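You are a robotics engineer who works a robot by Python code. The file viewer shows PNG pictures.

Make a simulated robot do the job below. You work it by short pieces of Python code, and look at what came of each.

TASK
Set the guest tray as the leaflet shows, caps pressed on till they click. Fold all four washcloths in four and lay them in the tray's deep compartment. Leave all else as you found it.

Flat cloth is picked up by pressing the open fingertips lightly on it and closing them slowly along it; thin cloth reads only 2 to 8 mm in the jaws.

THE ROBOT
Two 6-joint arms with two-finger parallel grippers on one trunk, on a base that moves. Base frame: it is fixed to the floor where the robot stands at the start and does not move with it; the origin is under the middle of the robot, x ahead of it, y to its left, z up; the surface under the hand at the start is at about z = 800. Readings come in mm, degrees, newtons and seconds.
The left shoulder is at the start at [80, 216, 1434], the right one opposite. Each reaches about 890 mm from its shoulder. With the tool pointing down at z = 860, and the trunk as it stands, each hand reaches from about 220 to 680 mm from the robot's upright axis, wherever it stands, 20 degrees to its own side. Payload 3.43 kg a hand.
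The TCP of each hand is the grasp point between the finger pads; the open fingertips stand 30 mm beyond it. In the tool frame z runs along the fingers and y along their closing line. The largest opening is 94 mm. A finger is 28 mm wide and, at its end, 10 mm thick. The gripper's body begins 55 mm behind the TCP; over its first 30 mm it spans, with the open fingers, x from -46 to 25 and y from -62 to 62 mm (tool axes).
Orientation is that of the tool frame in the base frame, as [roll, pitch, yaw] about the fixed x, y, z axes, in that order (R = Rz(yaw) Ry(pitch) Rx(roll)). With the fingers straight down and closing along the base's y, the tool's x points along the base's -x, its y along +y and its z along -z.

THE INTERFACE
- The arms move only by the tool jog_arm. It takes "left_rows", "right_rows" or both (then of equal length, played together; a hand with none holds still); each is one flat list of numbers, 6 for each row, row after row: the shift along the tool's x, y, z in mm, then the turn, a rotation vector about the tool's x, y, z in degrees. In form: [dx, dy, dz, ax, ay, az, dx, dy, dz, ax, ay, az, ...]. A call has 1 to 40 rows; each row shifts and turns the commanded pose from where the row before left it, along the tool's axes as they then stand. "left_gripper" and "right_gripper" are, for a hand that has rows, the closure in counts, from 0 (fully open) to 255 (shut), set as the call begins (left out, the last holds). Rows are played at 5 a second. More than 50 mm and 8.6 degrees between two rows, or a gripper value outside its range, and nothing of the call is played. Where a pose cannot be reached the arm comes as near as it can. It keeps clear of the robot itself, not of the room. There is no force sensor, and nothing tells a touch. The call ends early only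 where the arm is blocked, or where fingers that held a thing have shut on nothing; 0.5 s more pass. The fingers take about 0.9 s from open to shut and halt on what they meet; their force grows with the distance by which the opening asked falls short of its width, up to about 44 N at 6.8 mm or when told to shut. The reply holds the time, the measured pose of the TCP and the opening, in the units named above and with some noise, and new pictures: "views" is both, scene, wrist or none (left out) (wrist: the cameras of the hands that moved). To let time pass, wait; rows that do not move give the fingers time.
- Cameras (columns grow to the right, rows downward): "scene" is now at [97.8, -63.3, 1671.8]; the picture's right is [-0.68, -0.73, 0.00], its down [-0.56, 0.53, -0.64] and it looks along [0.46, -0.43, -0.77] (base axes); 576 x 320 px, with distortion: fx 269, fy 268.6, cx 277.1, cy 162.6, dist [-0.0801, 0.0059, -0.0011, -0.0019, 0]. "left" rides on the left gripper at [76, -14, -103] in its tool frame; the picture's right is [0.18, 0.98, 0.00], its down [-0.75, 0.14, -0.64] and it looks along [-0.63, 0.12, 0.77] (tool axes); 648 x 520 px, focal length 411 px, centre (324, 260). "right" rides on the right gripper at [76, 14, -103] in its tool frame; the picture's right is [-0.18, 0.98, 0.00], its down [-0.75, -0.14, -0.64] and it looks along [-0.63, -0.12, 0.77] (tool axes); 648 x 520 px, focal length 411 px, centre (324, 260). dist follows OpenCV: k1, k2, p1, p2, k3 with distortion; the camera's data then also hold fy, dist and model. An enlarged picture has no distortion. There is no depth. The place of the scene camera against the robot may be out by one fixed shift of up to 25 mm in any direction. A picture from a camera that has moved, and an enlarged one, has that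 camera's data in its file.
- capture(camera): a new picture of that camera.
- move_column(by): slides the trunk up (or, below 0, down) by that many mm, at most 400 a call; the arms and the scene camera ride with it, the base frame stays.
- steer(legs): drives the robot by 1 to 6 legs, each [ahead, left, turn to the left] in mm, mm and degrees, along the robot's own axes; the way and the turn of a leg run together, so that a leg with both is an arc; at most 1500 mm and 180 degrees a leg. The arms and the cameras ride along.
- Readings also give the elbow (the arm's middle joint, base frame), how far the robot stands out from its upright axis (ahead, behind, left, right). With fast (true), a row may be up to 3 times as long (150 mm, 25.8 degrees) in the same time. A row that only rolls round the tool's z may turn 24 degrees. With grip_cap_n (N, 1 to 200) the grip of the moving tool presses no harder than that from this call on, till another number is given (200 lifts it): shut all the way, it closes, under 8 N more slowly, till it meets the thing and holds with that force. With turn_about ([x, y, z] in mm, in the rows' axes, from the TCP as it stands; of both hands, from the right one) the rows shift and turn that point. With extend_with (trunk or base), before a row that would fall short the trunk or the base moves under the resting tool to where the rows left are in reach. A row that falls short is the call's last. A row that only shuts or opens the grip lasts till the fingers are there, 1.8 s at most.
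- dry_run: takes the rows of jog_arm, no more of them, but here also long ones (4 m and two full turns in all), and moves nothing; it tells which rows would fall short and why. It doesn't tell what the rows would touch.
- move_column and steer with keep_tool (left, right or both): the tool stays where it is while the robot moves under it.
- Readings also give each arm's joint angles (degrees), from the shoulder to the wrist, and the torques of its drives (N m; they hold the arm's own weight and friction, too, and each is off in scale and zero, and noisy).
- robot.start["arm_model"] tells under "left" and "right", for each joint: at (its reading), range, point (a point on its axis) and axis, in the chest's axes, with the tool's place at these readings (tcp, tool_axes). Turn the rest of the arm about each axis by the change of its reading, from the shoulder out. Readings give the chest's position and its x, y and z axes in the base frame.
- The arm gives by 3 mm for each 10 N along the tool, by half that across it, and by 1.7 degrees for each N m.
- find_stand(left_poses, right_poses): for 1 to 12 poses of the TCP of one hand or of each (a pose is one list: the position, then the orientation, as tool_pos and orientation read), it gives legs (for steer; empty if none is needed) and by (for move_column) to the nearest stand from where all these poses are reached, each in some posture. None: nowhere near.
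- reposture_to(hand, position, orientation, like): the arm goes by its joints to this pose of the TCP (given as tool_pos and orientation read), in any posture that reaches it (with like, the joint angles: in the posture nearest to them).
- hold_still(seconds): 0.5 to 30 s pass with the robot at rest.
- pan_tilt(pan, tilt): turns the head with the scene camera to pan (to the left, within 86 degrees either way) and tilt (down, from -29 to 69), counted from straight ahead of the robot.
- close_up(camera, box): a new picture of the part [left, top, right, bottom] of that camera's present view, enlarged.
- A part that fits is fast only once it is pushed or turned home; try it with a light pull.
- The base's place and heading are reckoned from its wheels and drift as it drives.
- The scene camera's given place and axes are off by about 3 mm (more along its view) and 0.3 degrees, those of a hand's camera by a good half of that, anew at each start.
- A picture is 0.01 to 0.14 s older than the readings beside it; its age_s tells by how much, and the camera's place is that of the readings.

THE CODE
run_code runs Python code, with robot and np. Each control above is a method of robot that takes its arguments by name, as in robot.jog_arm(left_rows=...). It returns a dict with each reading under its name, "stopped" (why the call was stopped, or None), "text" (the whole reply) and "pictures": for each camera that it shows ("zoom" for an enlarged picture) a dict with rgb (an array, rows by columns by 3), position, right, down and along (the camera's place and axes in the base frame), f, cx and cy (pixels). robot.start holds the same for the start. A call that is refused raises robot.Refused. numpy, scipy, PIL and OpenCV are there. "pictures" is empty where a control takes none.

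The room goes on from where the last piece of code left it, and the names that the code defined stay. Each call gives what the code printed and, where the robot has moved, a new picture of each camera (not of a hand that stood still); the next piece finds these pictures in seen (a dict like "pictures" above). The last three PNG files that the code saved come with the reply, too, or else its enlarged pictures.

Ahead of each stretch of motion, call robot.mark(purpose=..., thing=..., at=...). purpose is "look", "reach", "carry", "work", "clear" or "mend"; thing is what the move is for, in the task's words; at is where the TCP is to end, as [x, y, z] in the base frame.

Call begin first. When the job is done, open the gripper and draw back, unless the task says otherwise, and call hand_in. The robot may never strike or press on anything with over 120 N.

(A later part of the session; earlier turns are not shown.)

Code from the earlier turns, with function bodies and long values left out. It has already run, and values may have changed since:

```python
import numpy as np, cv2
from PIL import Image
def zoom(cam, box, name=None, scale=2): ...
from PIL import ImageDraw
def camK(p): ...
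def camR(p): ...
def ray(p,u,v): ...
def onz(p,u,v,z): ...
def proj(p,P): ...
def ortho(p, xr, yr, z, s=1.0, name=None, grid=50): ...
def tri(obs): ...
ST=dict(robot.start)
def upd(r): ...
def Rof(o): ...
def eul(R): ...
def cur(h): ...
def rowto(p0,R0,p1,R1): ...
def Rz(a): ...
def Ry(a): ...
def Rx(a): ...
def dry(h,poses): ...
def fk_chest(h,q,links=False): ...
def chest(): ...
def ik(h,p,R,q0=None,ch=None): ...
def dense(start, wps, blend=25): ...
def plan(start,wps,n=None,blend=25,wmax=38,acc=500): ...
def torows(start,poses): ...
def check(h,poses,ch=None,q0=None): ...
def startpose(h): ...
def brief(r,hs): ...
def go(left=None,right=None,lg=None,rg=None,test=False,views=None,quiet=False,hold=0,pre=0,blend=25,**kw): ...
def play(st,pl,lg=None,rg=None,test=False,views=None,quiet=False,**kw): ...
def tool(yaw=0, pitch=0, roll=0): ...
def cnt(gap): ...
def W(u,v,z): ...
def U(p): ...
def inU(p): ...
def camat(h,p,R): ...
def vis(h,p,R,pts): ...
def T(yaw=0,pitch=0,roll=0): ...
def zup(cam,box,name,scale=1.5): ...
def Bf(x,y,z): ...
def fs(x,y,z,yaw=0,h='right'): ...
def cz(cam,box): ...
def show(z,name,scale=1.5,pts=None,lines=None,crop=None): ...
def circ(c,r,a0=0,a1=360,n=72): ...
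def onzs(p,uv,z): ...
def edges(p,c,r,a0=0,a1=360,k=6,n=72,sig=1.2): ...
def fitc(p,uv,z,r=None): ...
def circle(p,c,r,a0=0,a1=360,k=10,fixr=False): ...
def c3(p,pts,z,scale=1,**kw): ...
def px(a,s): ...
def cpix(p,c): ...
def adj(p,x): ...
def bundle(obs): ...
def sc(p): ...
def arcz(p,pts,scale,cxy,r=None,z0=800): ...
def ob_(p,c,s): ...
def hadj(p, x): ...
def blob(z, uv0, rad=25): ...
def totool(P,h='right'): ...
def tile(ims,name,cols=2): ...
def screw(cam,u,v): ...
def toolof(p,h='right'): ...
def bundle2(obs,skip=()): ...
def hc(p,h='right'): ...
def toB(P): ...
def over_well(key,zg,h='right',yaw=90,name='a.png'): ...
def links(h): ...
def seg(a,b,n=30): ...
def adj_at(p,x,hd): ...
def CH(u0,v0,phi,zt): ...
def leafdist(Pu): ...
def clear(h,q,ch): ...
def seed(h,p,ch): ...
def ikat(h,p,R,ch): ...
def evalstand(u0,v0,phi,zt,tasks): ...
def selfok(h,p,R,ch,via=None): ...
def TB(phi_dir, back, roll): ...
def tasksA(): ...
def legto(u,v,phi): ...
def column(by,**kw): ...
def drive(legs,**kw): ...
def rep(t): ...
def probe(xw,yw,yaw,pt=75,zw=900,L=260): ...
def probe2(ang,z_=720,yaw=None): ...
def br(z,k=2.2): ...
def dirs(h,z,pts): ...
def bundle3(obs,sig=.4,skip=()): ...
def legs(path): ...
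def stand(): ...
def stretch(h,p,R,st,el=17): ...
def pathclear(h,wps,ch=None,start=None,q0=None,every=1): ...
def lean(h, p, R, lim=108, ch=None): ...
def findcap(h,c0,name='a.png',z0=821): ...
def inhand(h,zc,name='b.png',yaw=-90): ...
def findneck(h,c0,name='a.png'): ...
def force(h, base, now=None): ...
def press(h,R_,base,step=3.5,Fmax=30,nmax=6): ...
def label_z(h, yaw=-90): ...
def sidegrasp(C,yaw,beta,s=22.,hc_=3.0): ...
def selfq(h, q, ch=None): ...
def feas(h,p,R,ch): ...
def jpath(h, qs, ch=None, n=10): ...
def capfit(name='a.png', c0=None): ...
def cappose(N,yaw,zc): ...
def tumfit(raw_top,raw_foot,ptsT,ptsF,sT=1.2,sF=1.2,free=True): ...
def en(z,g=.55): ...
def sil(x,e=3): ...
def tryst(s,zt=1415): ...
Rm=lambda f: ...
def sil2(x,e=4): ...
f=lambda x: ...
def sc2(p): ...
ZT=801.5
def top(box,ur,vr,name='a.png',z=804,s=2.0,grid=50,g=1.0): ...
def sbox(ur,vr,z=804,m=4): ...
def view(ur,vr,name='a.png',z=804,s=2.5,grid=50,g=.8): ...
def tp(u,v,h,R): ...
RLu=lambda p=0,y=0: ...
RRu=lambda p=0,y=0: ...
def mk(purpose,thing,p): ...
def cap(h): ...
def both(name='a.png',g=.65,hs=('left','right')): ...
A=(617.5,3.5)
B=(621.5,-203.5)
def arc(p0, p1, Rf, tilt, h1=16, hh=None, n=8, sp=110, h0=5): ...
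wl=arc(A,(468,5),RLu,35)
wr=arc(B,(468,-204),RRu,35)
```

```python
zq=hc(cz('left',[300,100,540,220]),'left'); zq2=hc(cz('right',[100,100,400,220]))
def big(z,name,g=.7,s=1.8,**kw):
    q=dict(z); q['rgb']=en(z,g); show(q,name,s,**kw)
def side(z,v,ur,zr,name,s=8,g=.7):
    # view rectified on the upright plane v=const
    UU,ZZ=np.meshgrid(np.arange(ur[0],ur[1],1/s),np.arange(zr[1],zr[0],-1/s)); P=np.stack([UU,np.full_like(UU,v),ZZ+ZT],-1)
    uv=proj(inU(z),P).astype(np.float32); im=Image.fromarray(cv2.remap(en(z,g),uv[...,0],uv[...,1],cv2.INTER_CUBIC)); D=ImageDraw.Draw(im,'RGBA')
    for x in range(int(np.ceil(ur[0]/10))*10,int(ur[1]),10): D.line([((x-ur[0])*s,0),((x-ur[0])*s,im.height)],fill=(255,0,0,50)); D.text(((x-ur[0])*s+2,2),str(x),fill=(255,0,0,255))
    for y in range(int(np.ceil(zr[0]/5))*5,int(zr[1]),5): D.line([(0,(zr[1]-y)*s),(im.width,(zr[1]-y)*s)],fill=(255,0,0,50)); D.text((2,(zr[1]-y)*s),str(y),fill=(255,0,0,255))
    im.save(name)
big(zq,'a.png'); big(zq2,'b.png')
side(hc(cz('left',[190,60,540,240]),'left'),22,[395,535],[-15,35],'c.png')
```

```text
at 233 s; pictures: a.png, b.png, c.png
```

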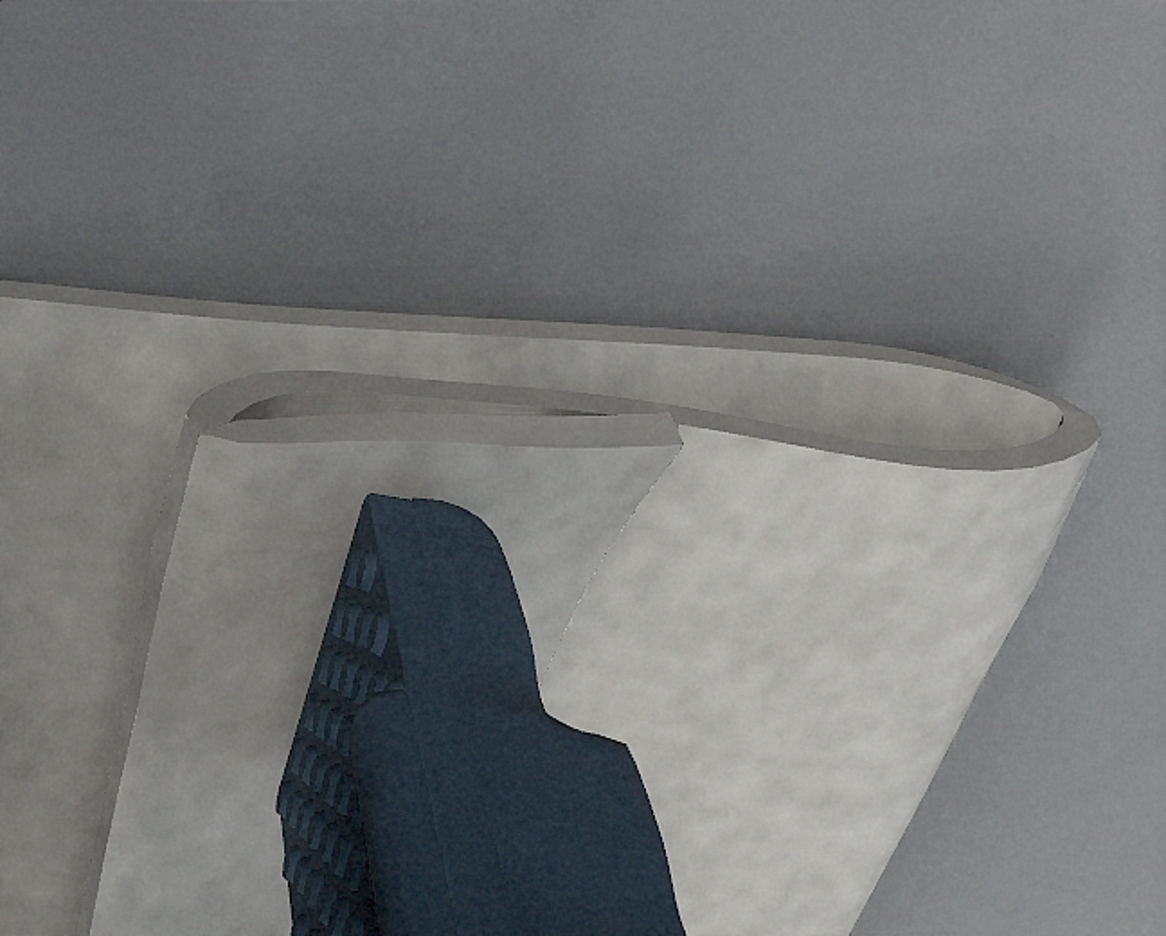

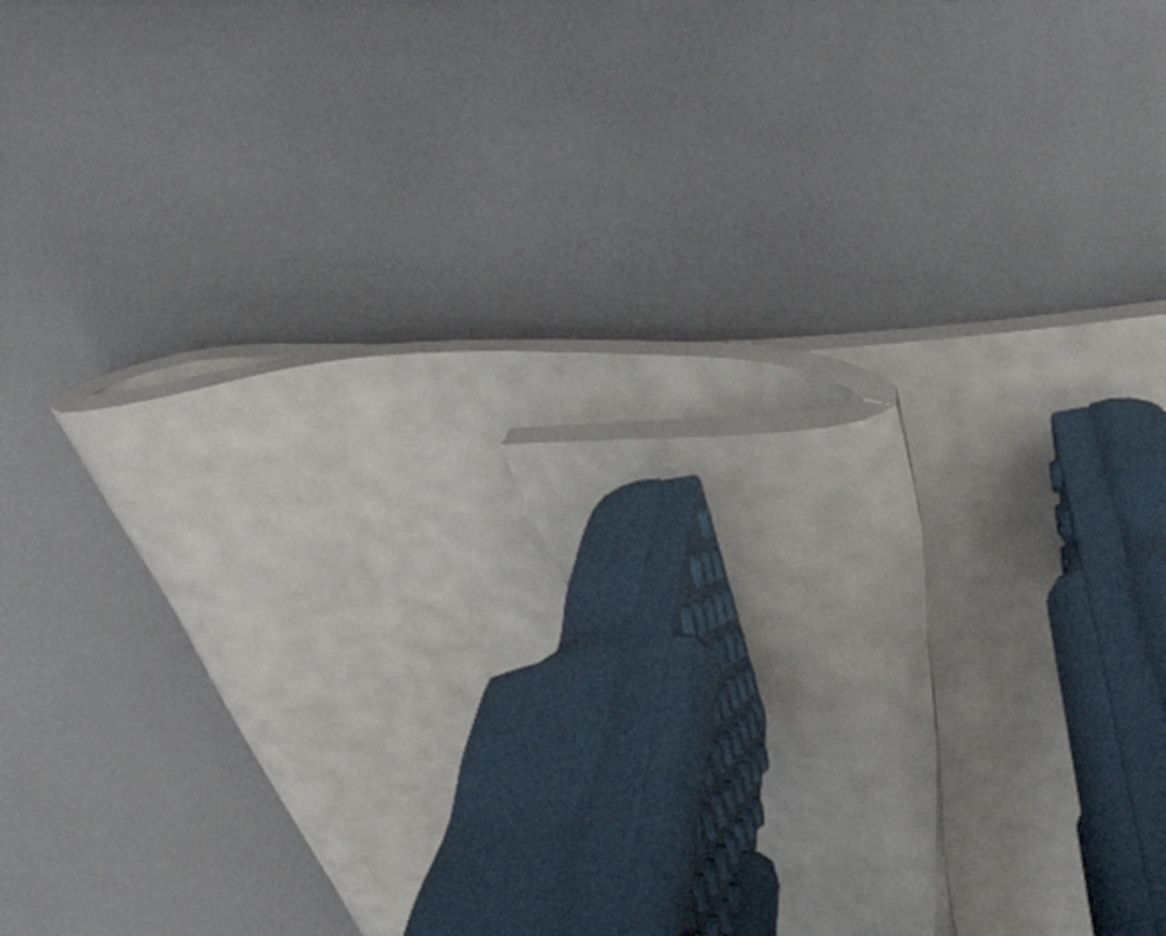

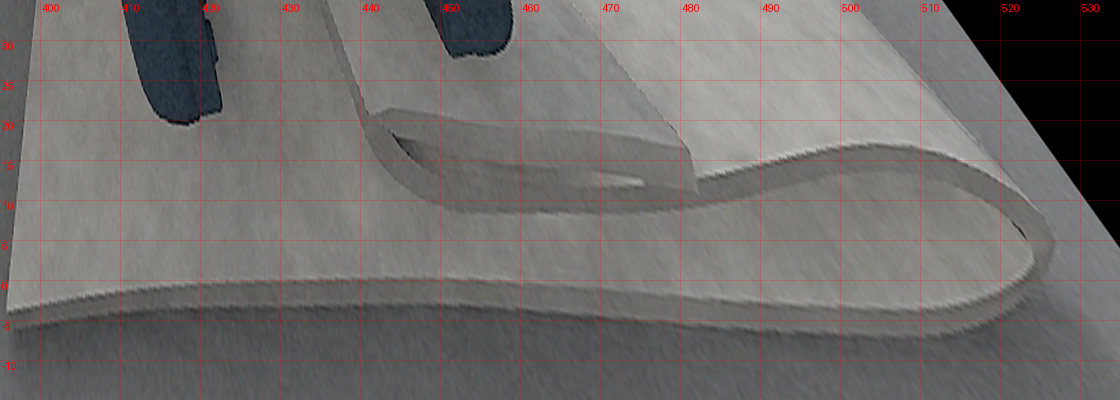

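```python
go(left=[(tp(440,5,45,RLu(8)),RLu(8),70)],right=[(tp(440,-204,45,RRu(8)),RRu(8),70)],quiet=True)
Z=both('b.png'); pw=view([360,600],[-270,70])
side(hc(cz('left',[190,60,540,240]),'left'),22,[385,535],[-15,40],'c.png')
```

```text
at 234 s; pictures: scene, right, left, b.png, a.png, c.png
```

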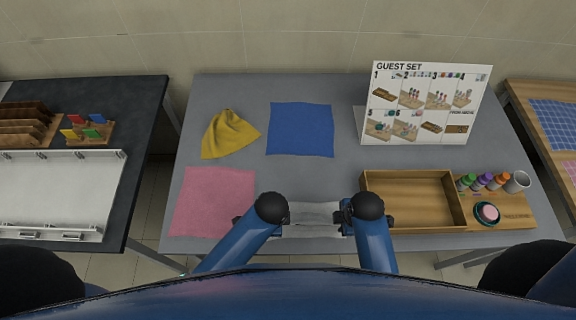

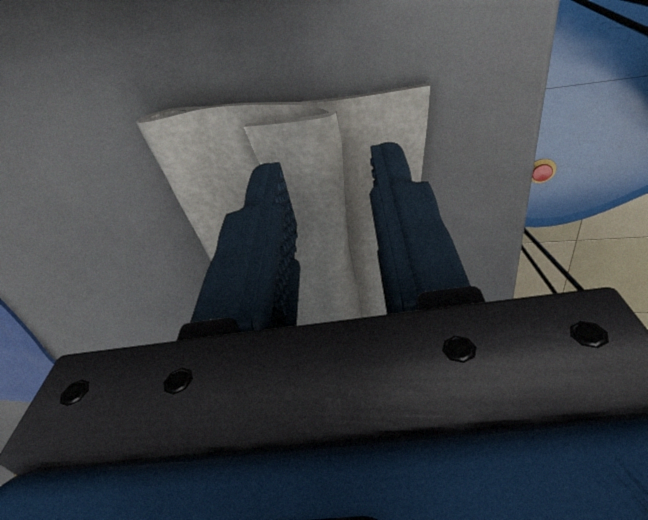

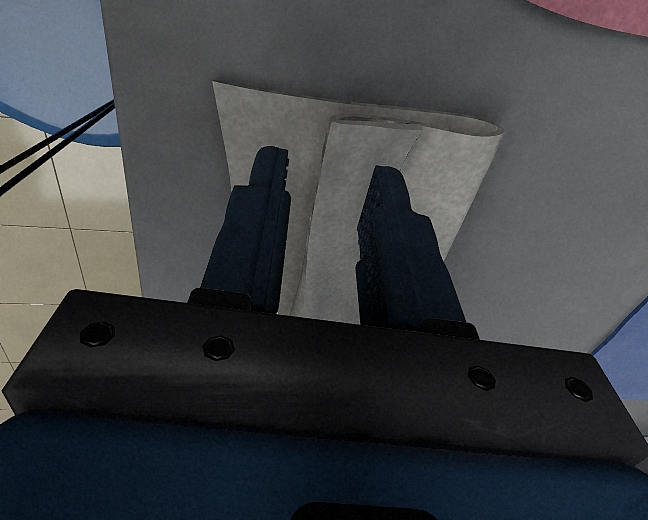

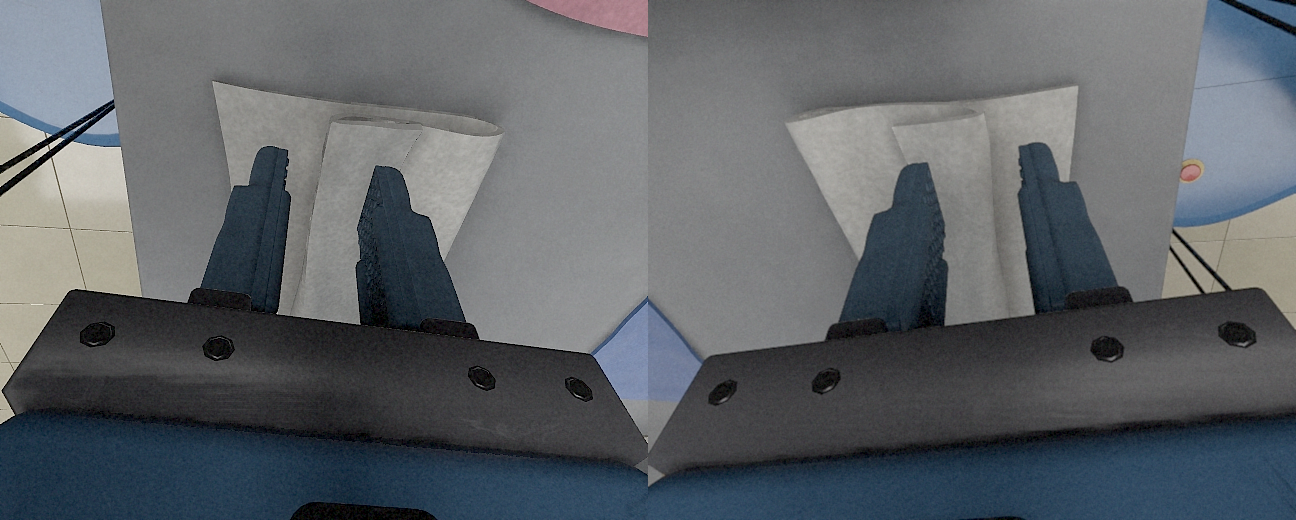

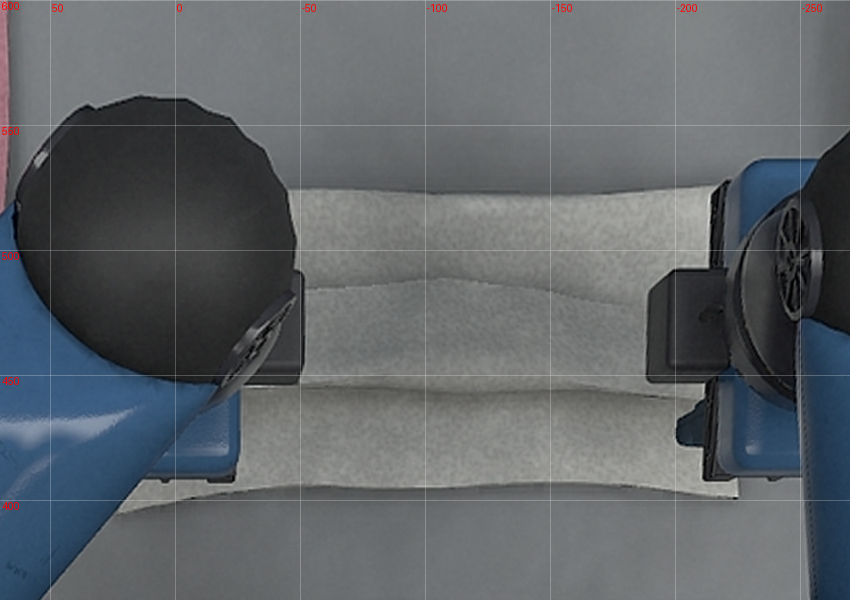

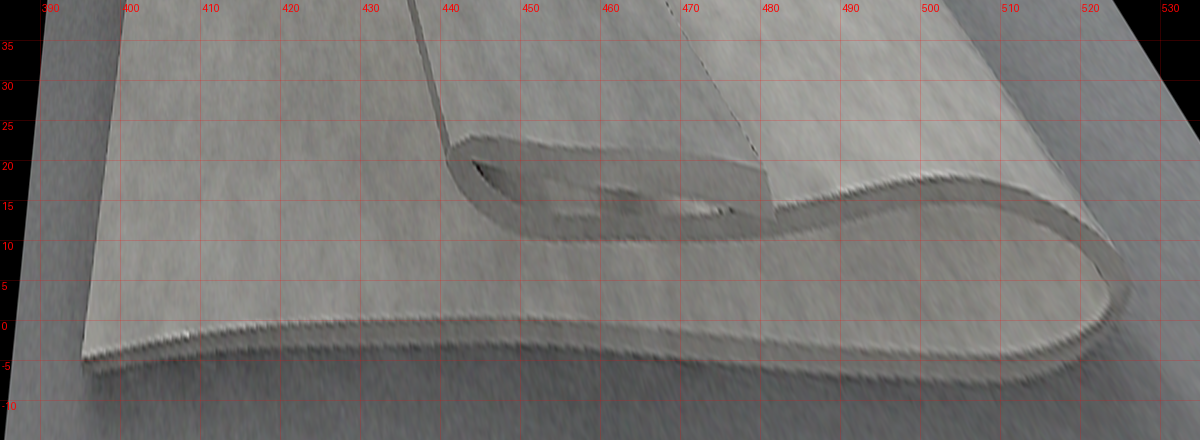

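```python
print(U(onz(Z[0],422,127,ZT+12)),U(onz(Z[1],245,127,ZT+13)),U(onz(Z[1],337,113,ZT+12)),U(onz(Z[0],331,122,ZT+12)))
A=(472,2); B=(467,-203)
mk('mend','white washcloth',tp(420,-203,11,RRu()))
tq={h:list(ST[h+'_joint torques']) for h in ('left','right')}
go(left=[(tp(*A,26,RLu()),RLu(),70,8),(tp(*A,10,RLu()),RLu(),30)],right=[(tp(*B,26,RRu()),RRu(),70,8),(tp(*B,10,RRu()),RRu(),30)],lg=cnt(3),rg=cnt(3))
for h in tq: print(h,force(h,tq[h]))
Z=both('b.png')
```

```text
[483.23586523  20.58149969 813.5       ] [ 475.78542476 -218.27313039  814.5       ] [ 436.83614546 -218.72006278  813.5       ] [443.54737196  17.75793288 813.5       ]
t=236.1 stopped=None
 left: [452.3, -132.2, 838.9] [180.0, 0.0, 73.3] gap 2.9 q [-35.6, -1.4, 0.0, 96.6, 0.0, -95.2, -54.7]
   tq [-1.08, 9.72, -0.22, 5.38, -0.01, -0.06, -0.05] err [-0.6  0.7  0.7] [-0.  -0.  -0.1]
 right: [389.3, -328.2, 838.6] [-179.9, 0.1, -106.4] gap 1.9 q [-4.7, -12.4, 0.0, 107.3, 0.1, -94.9, -85.2]
   tq [0.31, 6.04, -0.12, 5.89, -0.01, -0.06, 0.13] err [-0.2 -0.2  0.4] [ 0.1 -0.1  0.2]
 left joints allow a turn about the tool's z of: [110.0, -220.0]
 right joints allow a turn about the tool's z of: [250.0, -80.0]
 chest [100.3, -42.8, 1414.9]
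left [-0.1  0.8 -0.8]
right [-0.5 -0.2  0.9]
at 236 s; pictures: scene, right, left, b.png
```

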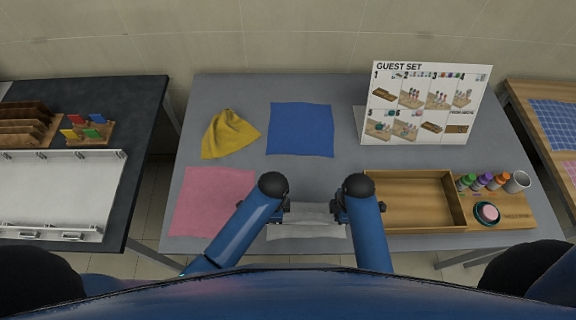

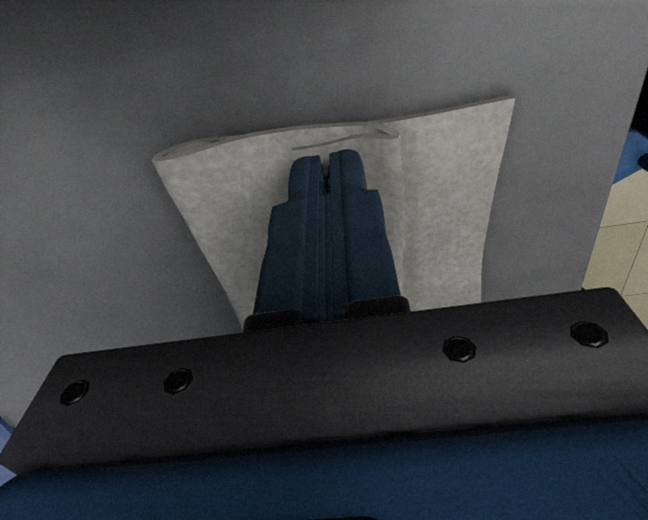

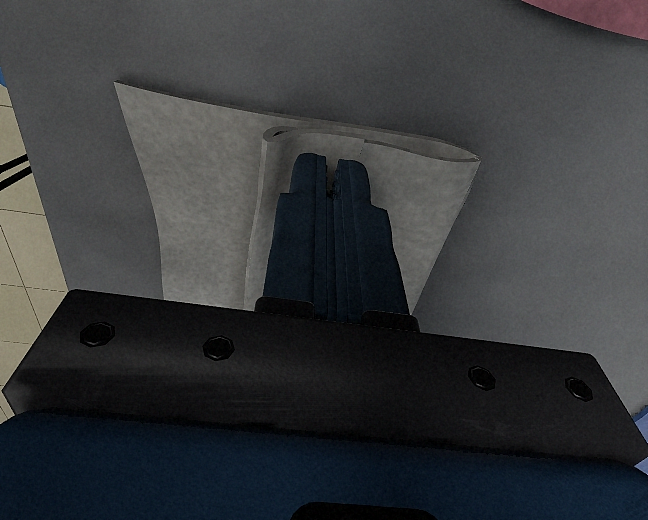

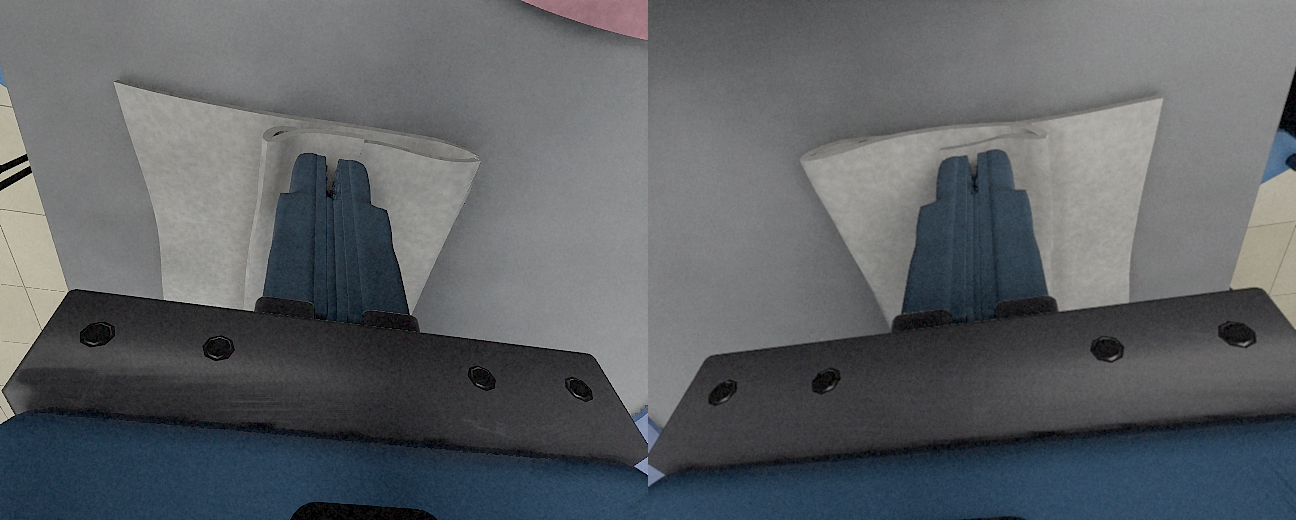

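```python
go(left=[(tp(A[0]-18,A[1],9.6,RLu()),RLu(),30)],right=[(tp(B[0]-18,B[1],9.6,RRu()),RRu(),30)])
Z=both('b.png'); pw=view([360,600],[-270,70])
side(hc(cz('left',[110,40,540,240]),'left'),22,[375,535],[-15,40],'c.png',7)
```

```text
t=237.2 stopped=None
 left: [435.7, -127.6, 838.7] [179.8, 0.0, 73.3] gap 2.9 q [-37.4, -3.6, 0.0, 99.0, -0.1, -95.2, -52.9]
   tq [-1.03, 8.08, -0.12, 4.51, 0.11, -0.22, 0.04] err [0.1 0.2 0.9] [-0.1 -0.2 -0.1]
 right: [371.7, -323.1, 838.5] [-179.9, 0.1, -106.5] gap 1.9 q [-5.1, -15.3, 0.0, 109.7, 0.1, -94.4, -84.8]
   tq [-0.03, 3.51, -0.28, 5.67, 0.01, -0.22, 0.14] err [-0.6 -0.3  0.7] [ 0.1 -0.1  0.1]
 left joints allow a turn about the tool's z of: [120.0, -220.0]
 right joints allow a turn about the tool's z of: [250.0, -80.0]
 chest [100.3, -42.8, 1414.9]
at 237 s; pictures: scene, right, left, b.png, a.png, c.png
```

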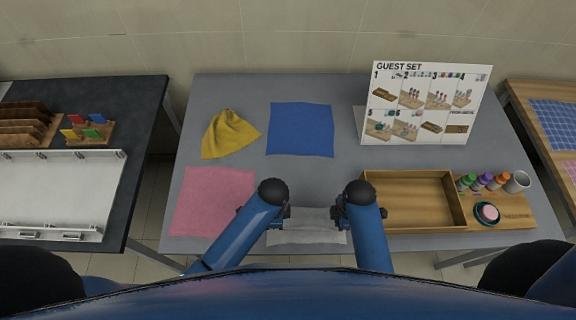

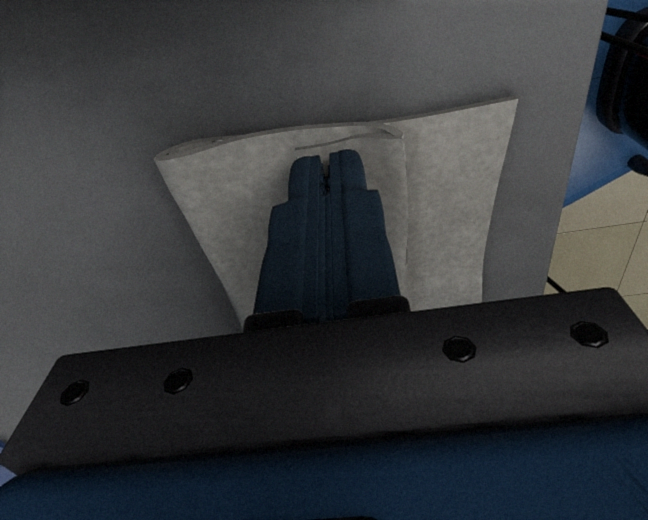

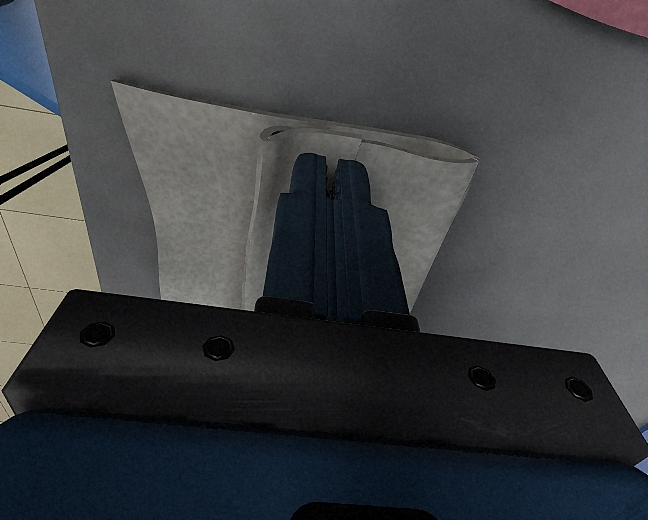

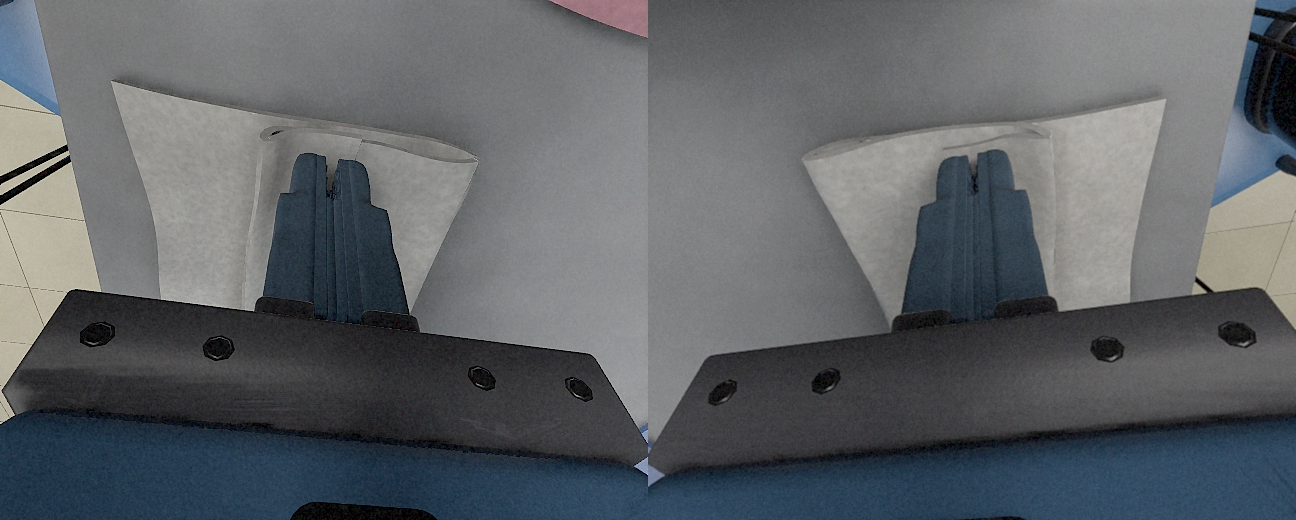

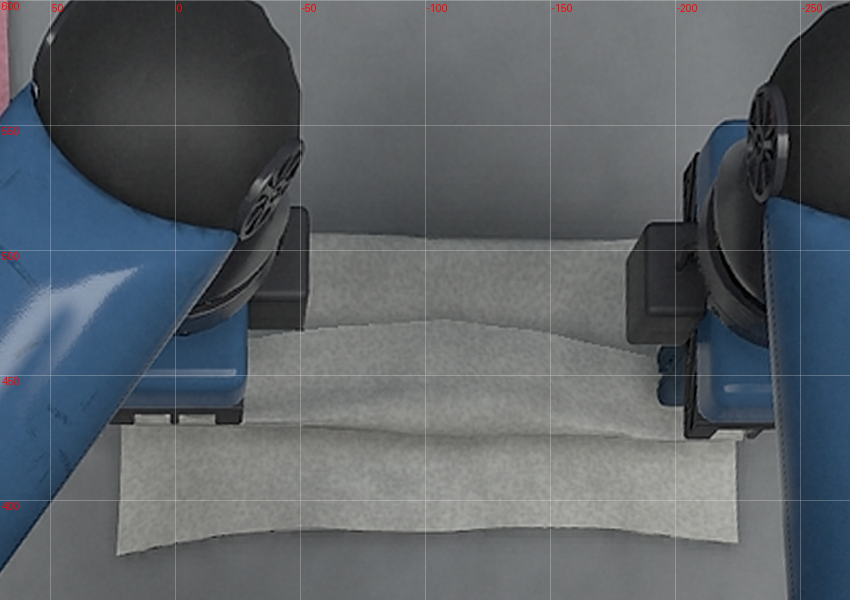

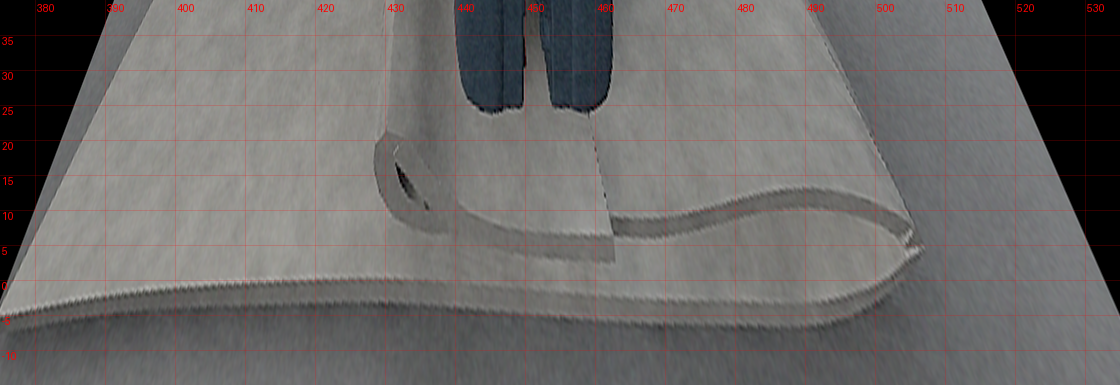

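```python
fl=U(onz(Z[0],478,159,ZT+8)); fr=U(onz(Z[1],156,158,ZT+8)); print(fl,fr)
A=(fl[0]-11,3); B=(fr[0]-11,-210)
mk('mend','white washcloth',tp(*B,4,RRu(-9)))
go(left=[(tp(456,2,26,RLu()),RLu(),60,8),(tp(*A,30,RLu(-9)),RLu(-9),80,10),(tp(*A,4,RLu(-9)),RLu(-9),40)],right=[(tp(451,-203,26,RRu()),RRu(),60,8),(tp(*B,30,RRu(-9)),RRu(-9),80,10),(tp(*B,4,RRu(-9)),RRu(-9),40)],test=True)
```

```text
[504.8914835   22.82982891 809.5       ] [ 504.8321691  -225.32044494  809.5       ]
left: err 0.0 qmin [ -37.   -3.    0.   86.    0. -104.  -59.] qmax [-31.   7.   0. 100.   5. -97. -53.] elbow min z [ 247.  129. 1051.]
right: err 0.0 qmin [  -5.  -15.    0.   96.    0. -106.  -87.] qmax [ -3.  -2.   0. 111.   1. -96. -85.] elbow min z [ 122. -273. 1051.]
8 rows; every row is in reach
at 237 s; pictures: scene
```

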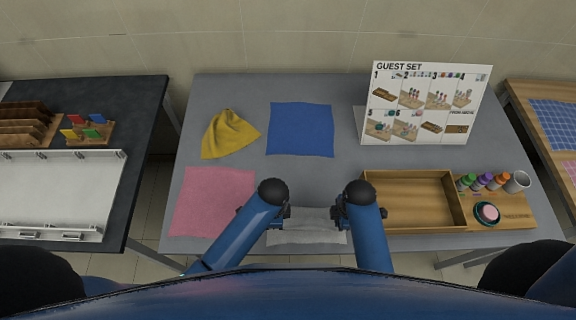

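```python
go(left=[(tp(456,2,26,RLu()),RLu(),90,8),(tp(*A,32,RLu(-9)),RLu(-9),80,10),(tp(*A,4,RLu(-9)),RLu(-9),40)],right=[(tp(451,-203,26,RRu()),RRu(),90,8),(tp(*B,32,RRu(-9)),RRu(-9),80,10),(tp(*B,4,RRu(-9)),RRu(-9),40)],lg=cnt(32),rg=cnt(32))
Z=both('b.png')
```

```text
t=239.4 stopped=None
 left: [477.7, -139.0, 833.6] [-171.3, 0.1, 73.3] gap 32.0 q [-30.6, 6.4, 0.0, 86.1, 4.6, -100.0, -59.2]
   tq [-1.71, 11.36, 0.55, 4.47, -0.08, 0.05, -0.04] err [-0.5  0.4  1.7] [-0.2 -0.3 -0.1]
 right: [416.7, -343.3, 833.6] [171.0, 0.0, -106.5] gap 31.7 q [-2.7, -2.4, 0.0, 96.2, 0.5, -102.8, -87.1]
   tq [-0.14, 9.15, -0.17, 4.9, -0.02, 0.12, 0.14] err [-0.6  0.2  1.7] [0.  0.  0.1]
 left joints allow a turn about the tool's z of: [110.0, -230.0]
 right joints allow a turn about the tool's z of: [260.0, -80.0]
 chest [99.5, -42.5, 1415.1]
at 239 s; pictures: scene, right, left, b.png
```

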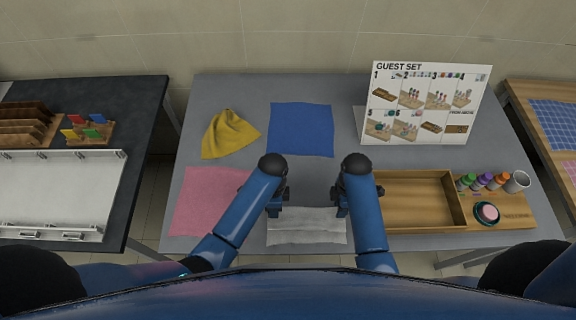

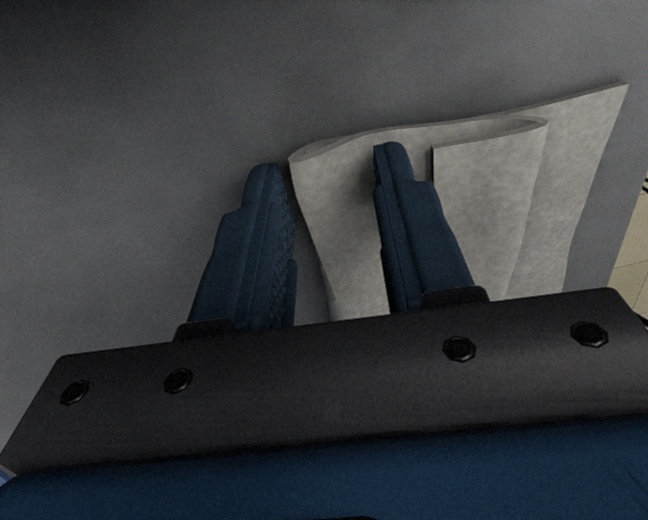

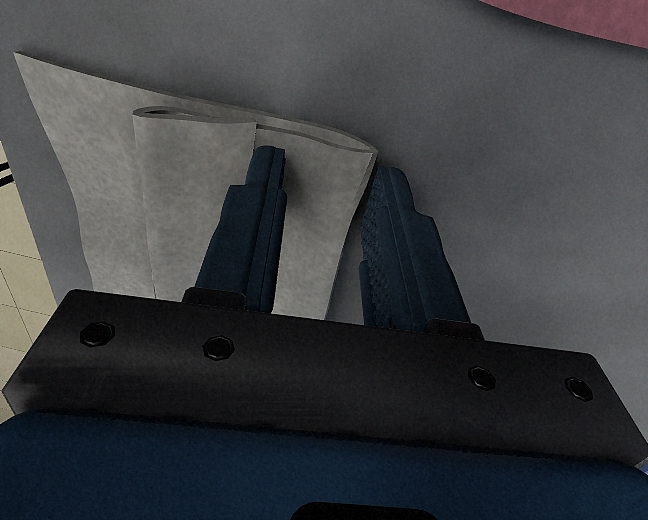

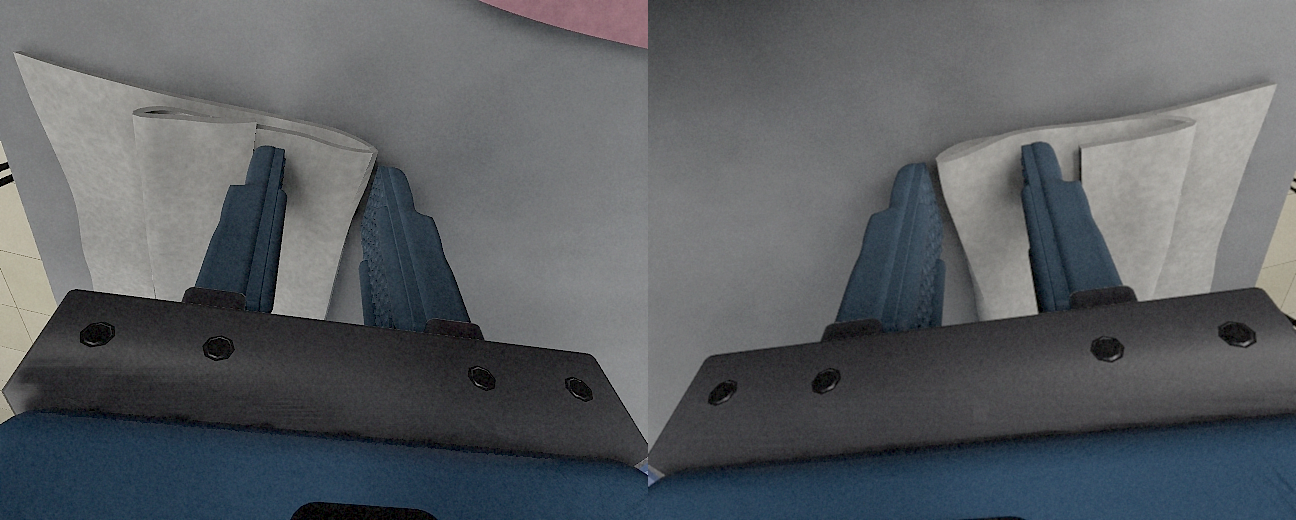

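```python
go(left=[],right=[],lg=255,rg=255,grip_cap_n=7.5)
Z=both('b.png')
```

```text
t=241.5 stopped=None
 left: [477.9, -139.3, 833.2] [-171.1, 0.2, 73.3] gap 12.8 q [-30.6, 6.4, 0.0, 86.0, 4.7, -100.1, -59.3]
   tq [-1.25, 10.46, 0.07, 3.7, 0.2, -0.18, -0.03] err [-0.3  0.1  1.3] [-0.2 -0.  -0.1]
 right: [417.1, -343.1, 833.3] [171.1, 0.0, -106.5] gap 13.4 q [-2.8, -2.5, 0.0, 96.3, 0.4, -102.8, -87.0]
   tq [0.12, 8.55, -0.1, 5.24, -0.03, -0.2, 0.12] err [-0.2  0.4  1.4] [-0.  -0.1  0.1]
 left joints allow a turn about the tool's z of: [110.0, -230.0]
 right joints allow a turn about the tool's z of: [260.0, -80.0]
 chest [100.2, -42.7, 1414.9]
at 242 s; pictures: scene, right, left, b.png
```

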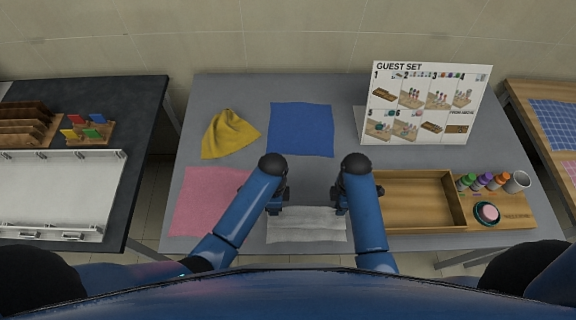

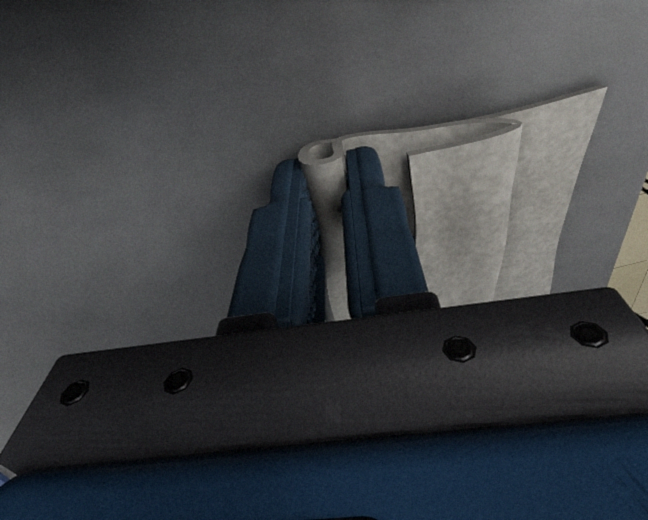

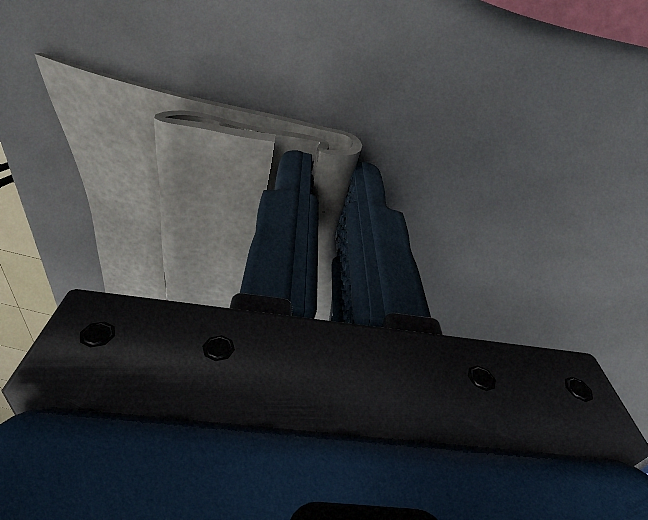

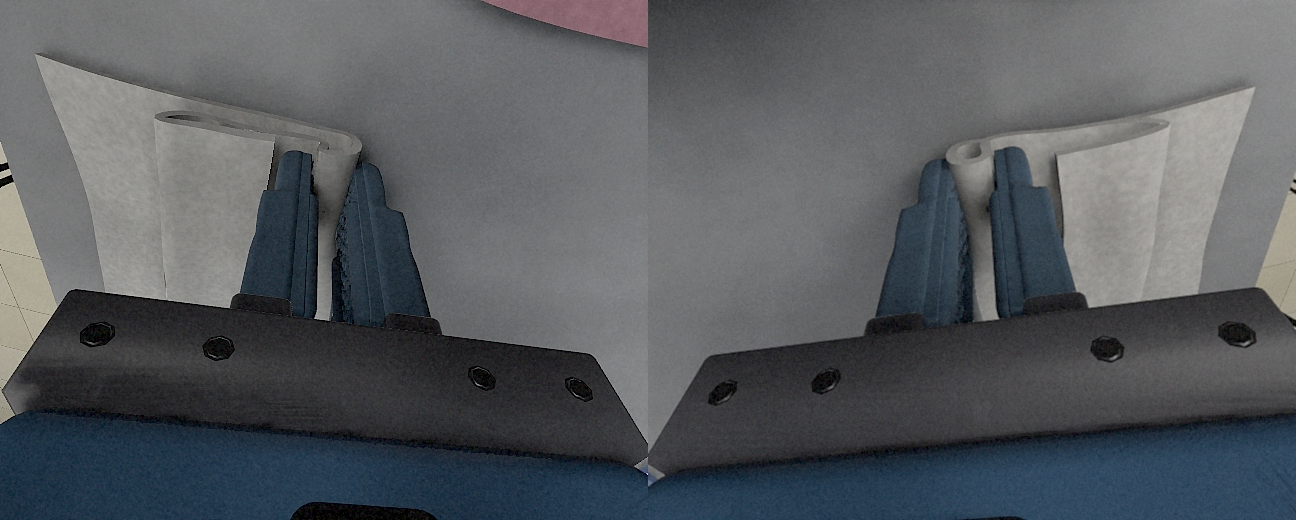

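```python
wl=[(tp(490,3,40,RLu(-2)),RLu(-2),80,15),(tp(490,3,165,RLu(16)),RLu(16),130)]
wr=[(tp(490,-210,40,RRu(-2)),RRu(-2),80,15),(tp(490,-210,165,RRu(16)),RRu(16),130)]
go(left=wl,right=wr,test=True)
go(left=wl,right=wr,lg=255,rg=255,grip_cap_n=16,pre=3)
Z=both('b.png'); zs=cz('scene',[230,170,390,270]); big(zs,'a.png',.8,2)
```

```text
left: err 0.0 qmin [ -40.   -2.    0.   89.  -11. -109.  -59.] qmax [ -31.    5.    0.  124.    4. -100.  -55.] elbow min z [ 250.  122. 1052.]
right: err 0.0 qmin [  -4.  -14.    0.   99.   -1. -106.  -87.] qmax [  -3.   -4.    0.  136.    0. -103.  -86.] elbow min z [ 117. -272. 1051.]
9 rows; every row is in reach
t=244.4 stopped=None
 left: [462.8, -134.4, 992.4] [164.2, 0.1, 73.2] gap 9.9 q [-40.2, -2.3, 0.0, 124.6, -10.6, -109.7, -54.9]
   tq [-0.97, 10.05, 0.13, 4.44, -0.3, 0.11, -0.08] err [-0.6  0.6  0.2] [-0.   0.2 -0.2]
 right: [402.4, -338.8, 992.2] [-164.3, -0.3, -106.6] gap 10.6 q [-4.3, -14.0, 0.0, 135.7, -1.6, -106.0, -86.1]
   tq [0.53, 5.97, -0.33, 6.48, -0.03, 0.28, 0.07] err [-0.1  0.3  0. ] [-0.2  0.4 -0. ]
 left joints allow a turn about the tool's z of: [110.0, -220.0]
 right joints allow a turn about the tool's z of: [250.0, -80.0]
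 chest [100.9, -43.1, 1414.9]
at 245 s; pictures: scene, right, left, b.png, a.png
```

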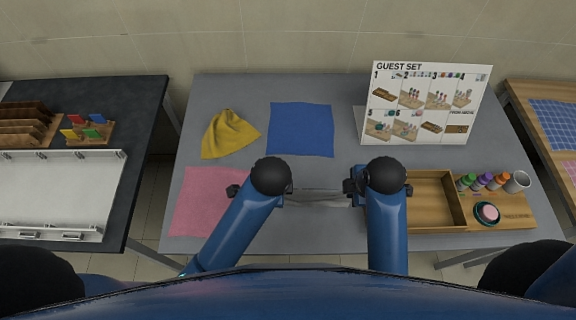

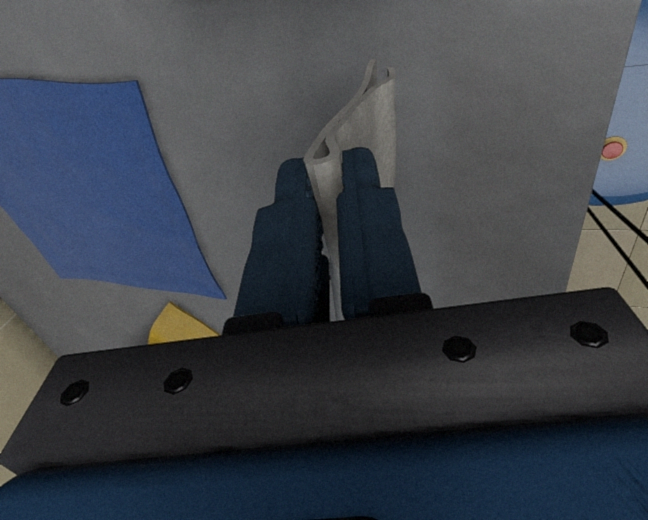

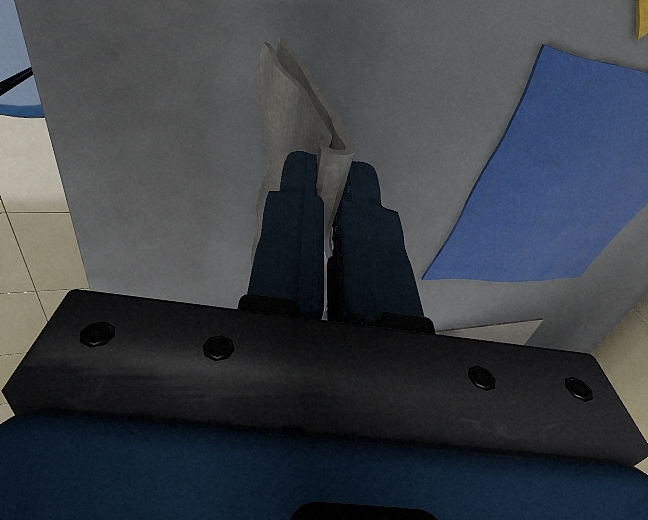

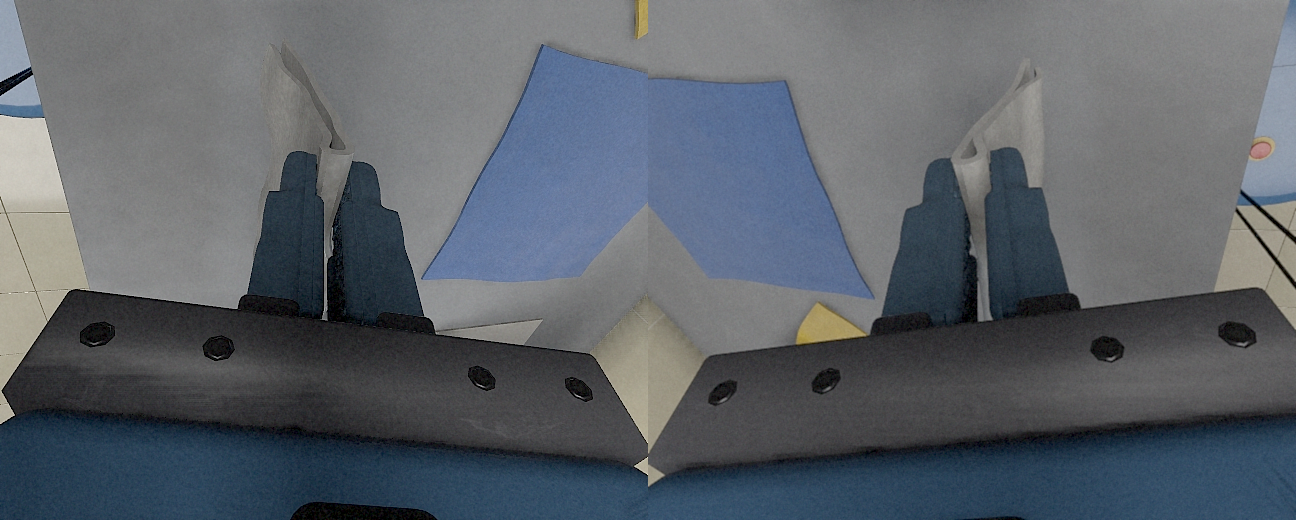

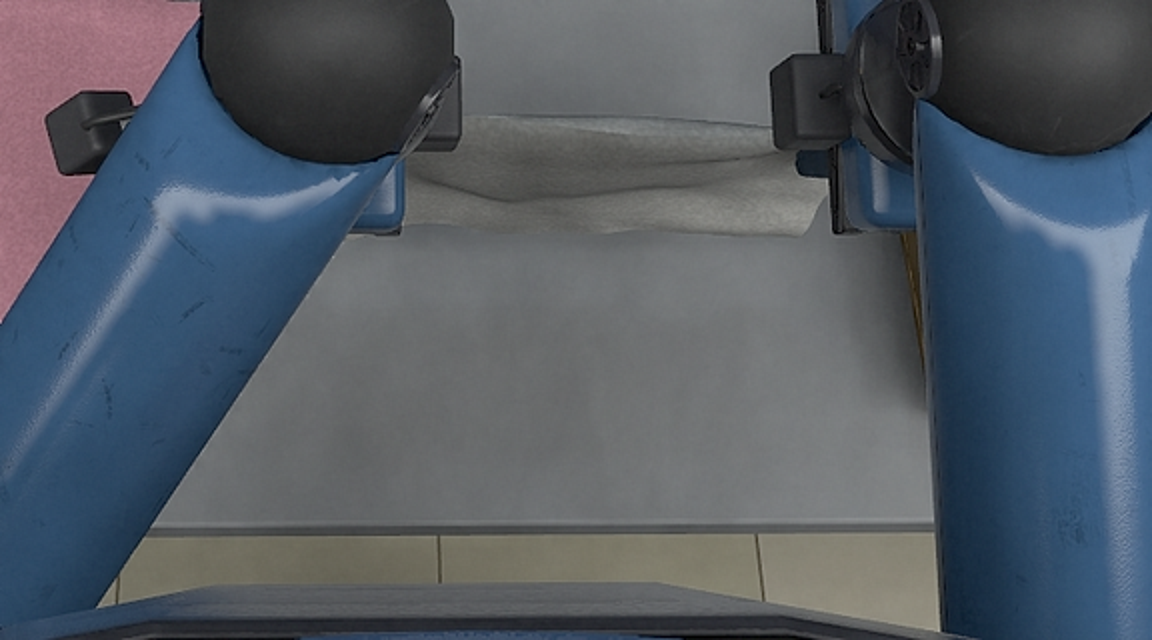

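```python
zq=hc(cz('left',[220,20,400,170]),'left'); big(zq,'c.png',.6,1.3)
def lay(v,Rf): return [(tp(490,v,135,Rf(12)),Rf(12),100,15),(tp(560,v,62,Rf(2)),Rf(2),100,30),(tp(622,v,9,Rf(-14)),Rf(-14),80)]
wl=lay(3,RLu); wr=lay(-210,RRu)
go(left=wl,right=wr,test=True)
go(left=wl,right=wr)
Z=both('b.png'); pw=view([440,700],[-270,70])
```

```text
left: err 0.0 qmin [ -40.   -2.    0.   48.  -10. -109.  -68.] qmax [-22.  32.   0. 122.   5. -93. -55.] elbow min z [ 251.  122. 1052.]
right: err 0.0 qmin [  -4.  -14.    0.   63.   -1. -105.  -88.] qmax [  -2.   23.    0.  133.    1. -100.  -86.] elbow min z [ 124. -274. 1051.]
13 rows; every row is in reach
t=248.3 stopped=None
 left: [602.4, -175.7, 837.0] [-166.0, -0.1, 73.4] gap 9.9 q [-22.5, 31.8, 0.0, 48.4, 5.2, -93.2, -68.0]
   tq [-0.23, 23.39, -0.04, 4.75, 0.01, -0.45, -0.04] err [-0.7  1.   0.6] [ 0.1 -0.  -0. ]
 right: [541.3, -380.6, 836.2] [166.2, -0.1, -106.5] gap 10.6 q [-1.9, 22.6, 0.0, 63.3, 0.4, -99.8, -87.9]
   tq [0.67, 21.53, -0.2, 6.12, -0.01, -0.49, 0.12] err [-1.   0.2 -0.2] [-0.2 -0.2  0.1]
 left joints allow a turn about the tool's z of: [100.0, -240.0]
 right joints allow a turn about the tool's z of: [260.0, -80.0]
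 chest [100.0, -42.8, 1414.9]
at 248 s; pictures: scene, right, left, c.png, b.png, a.png
```

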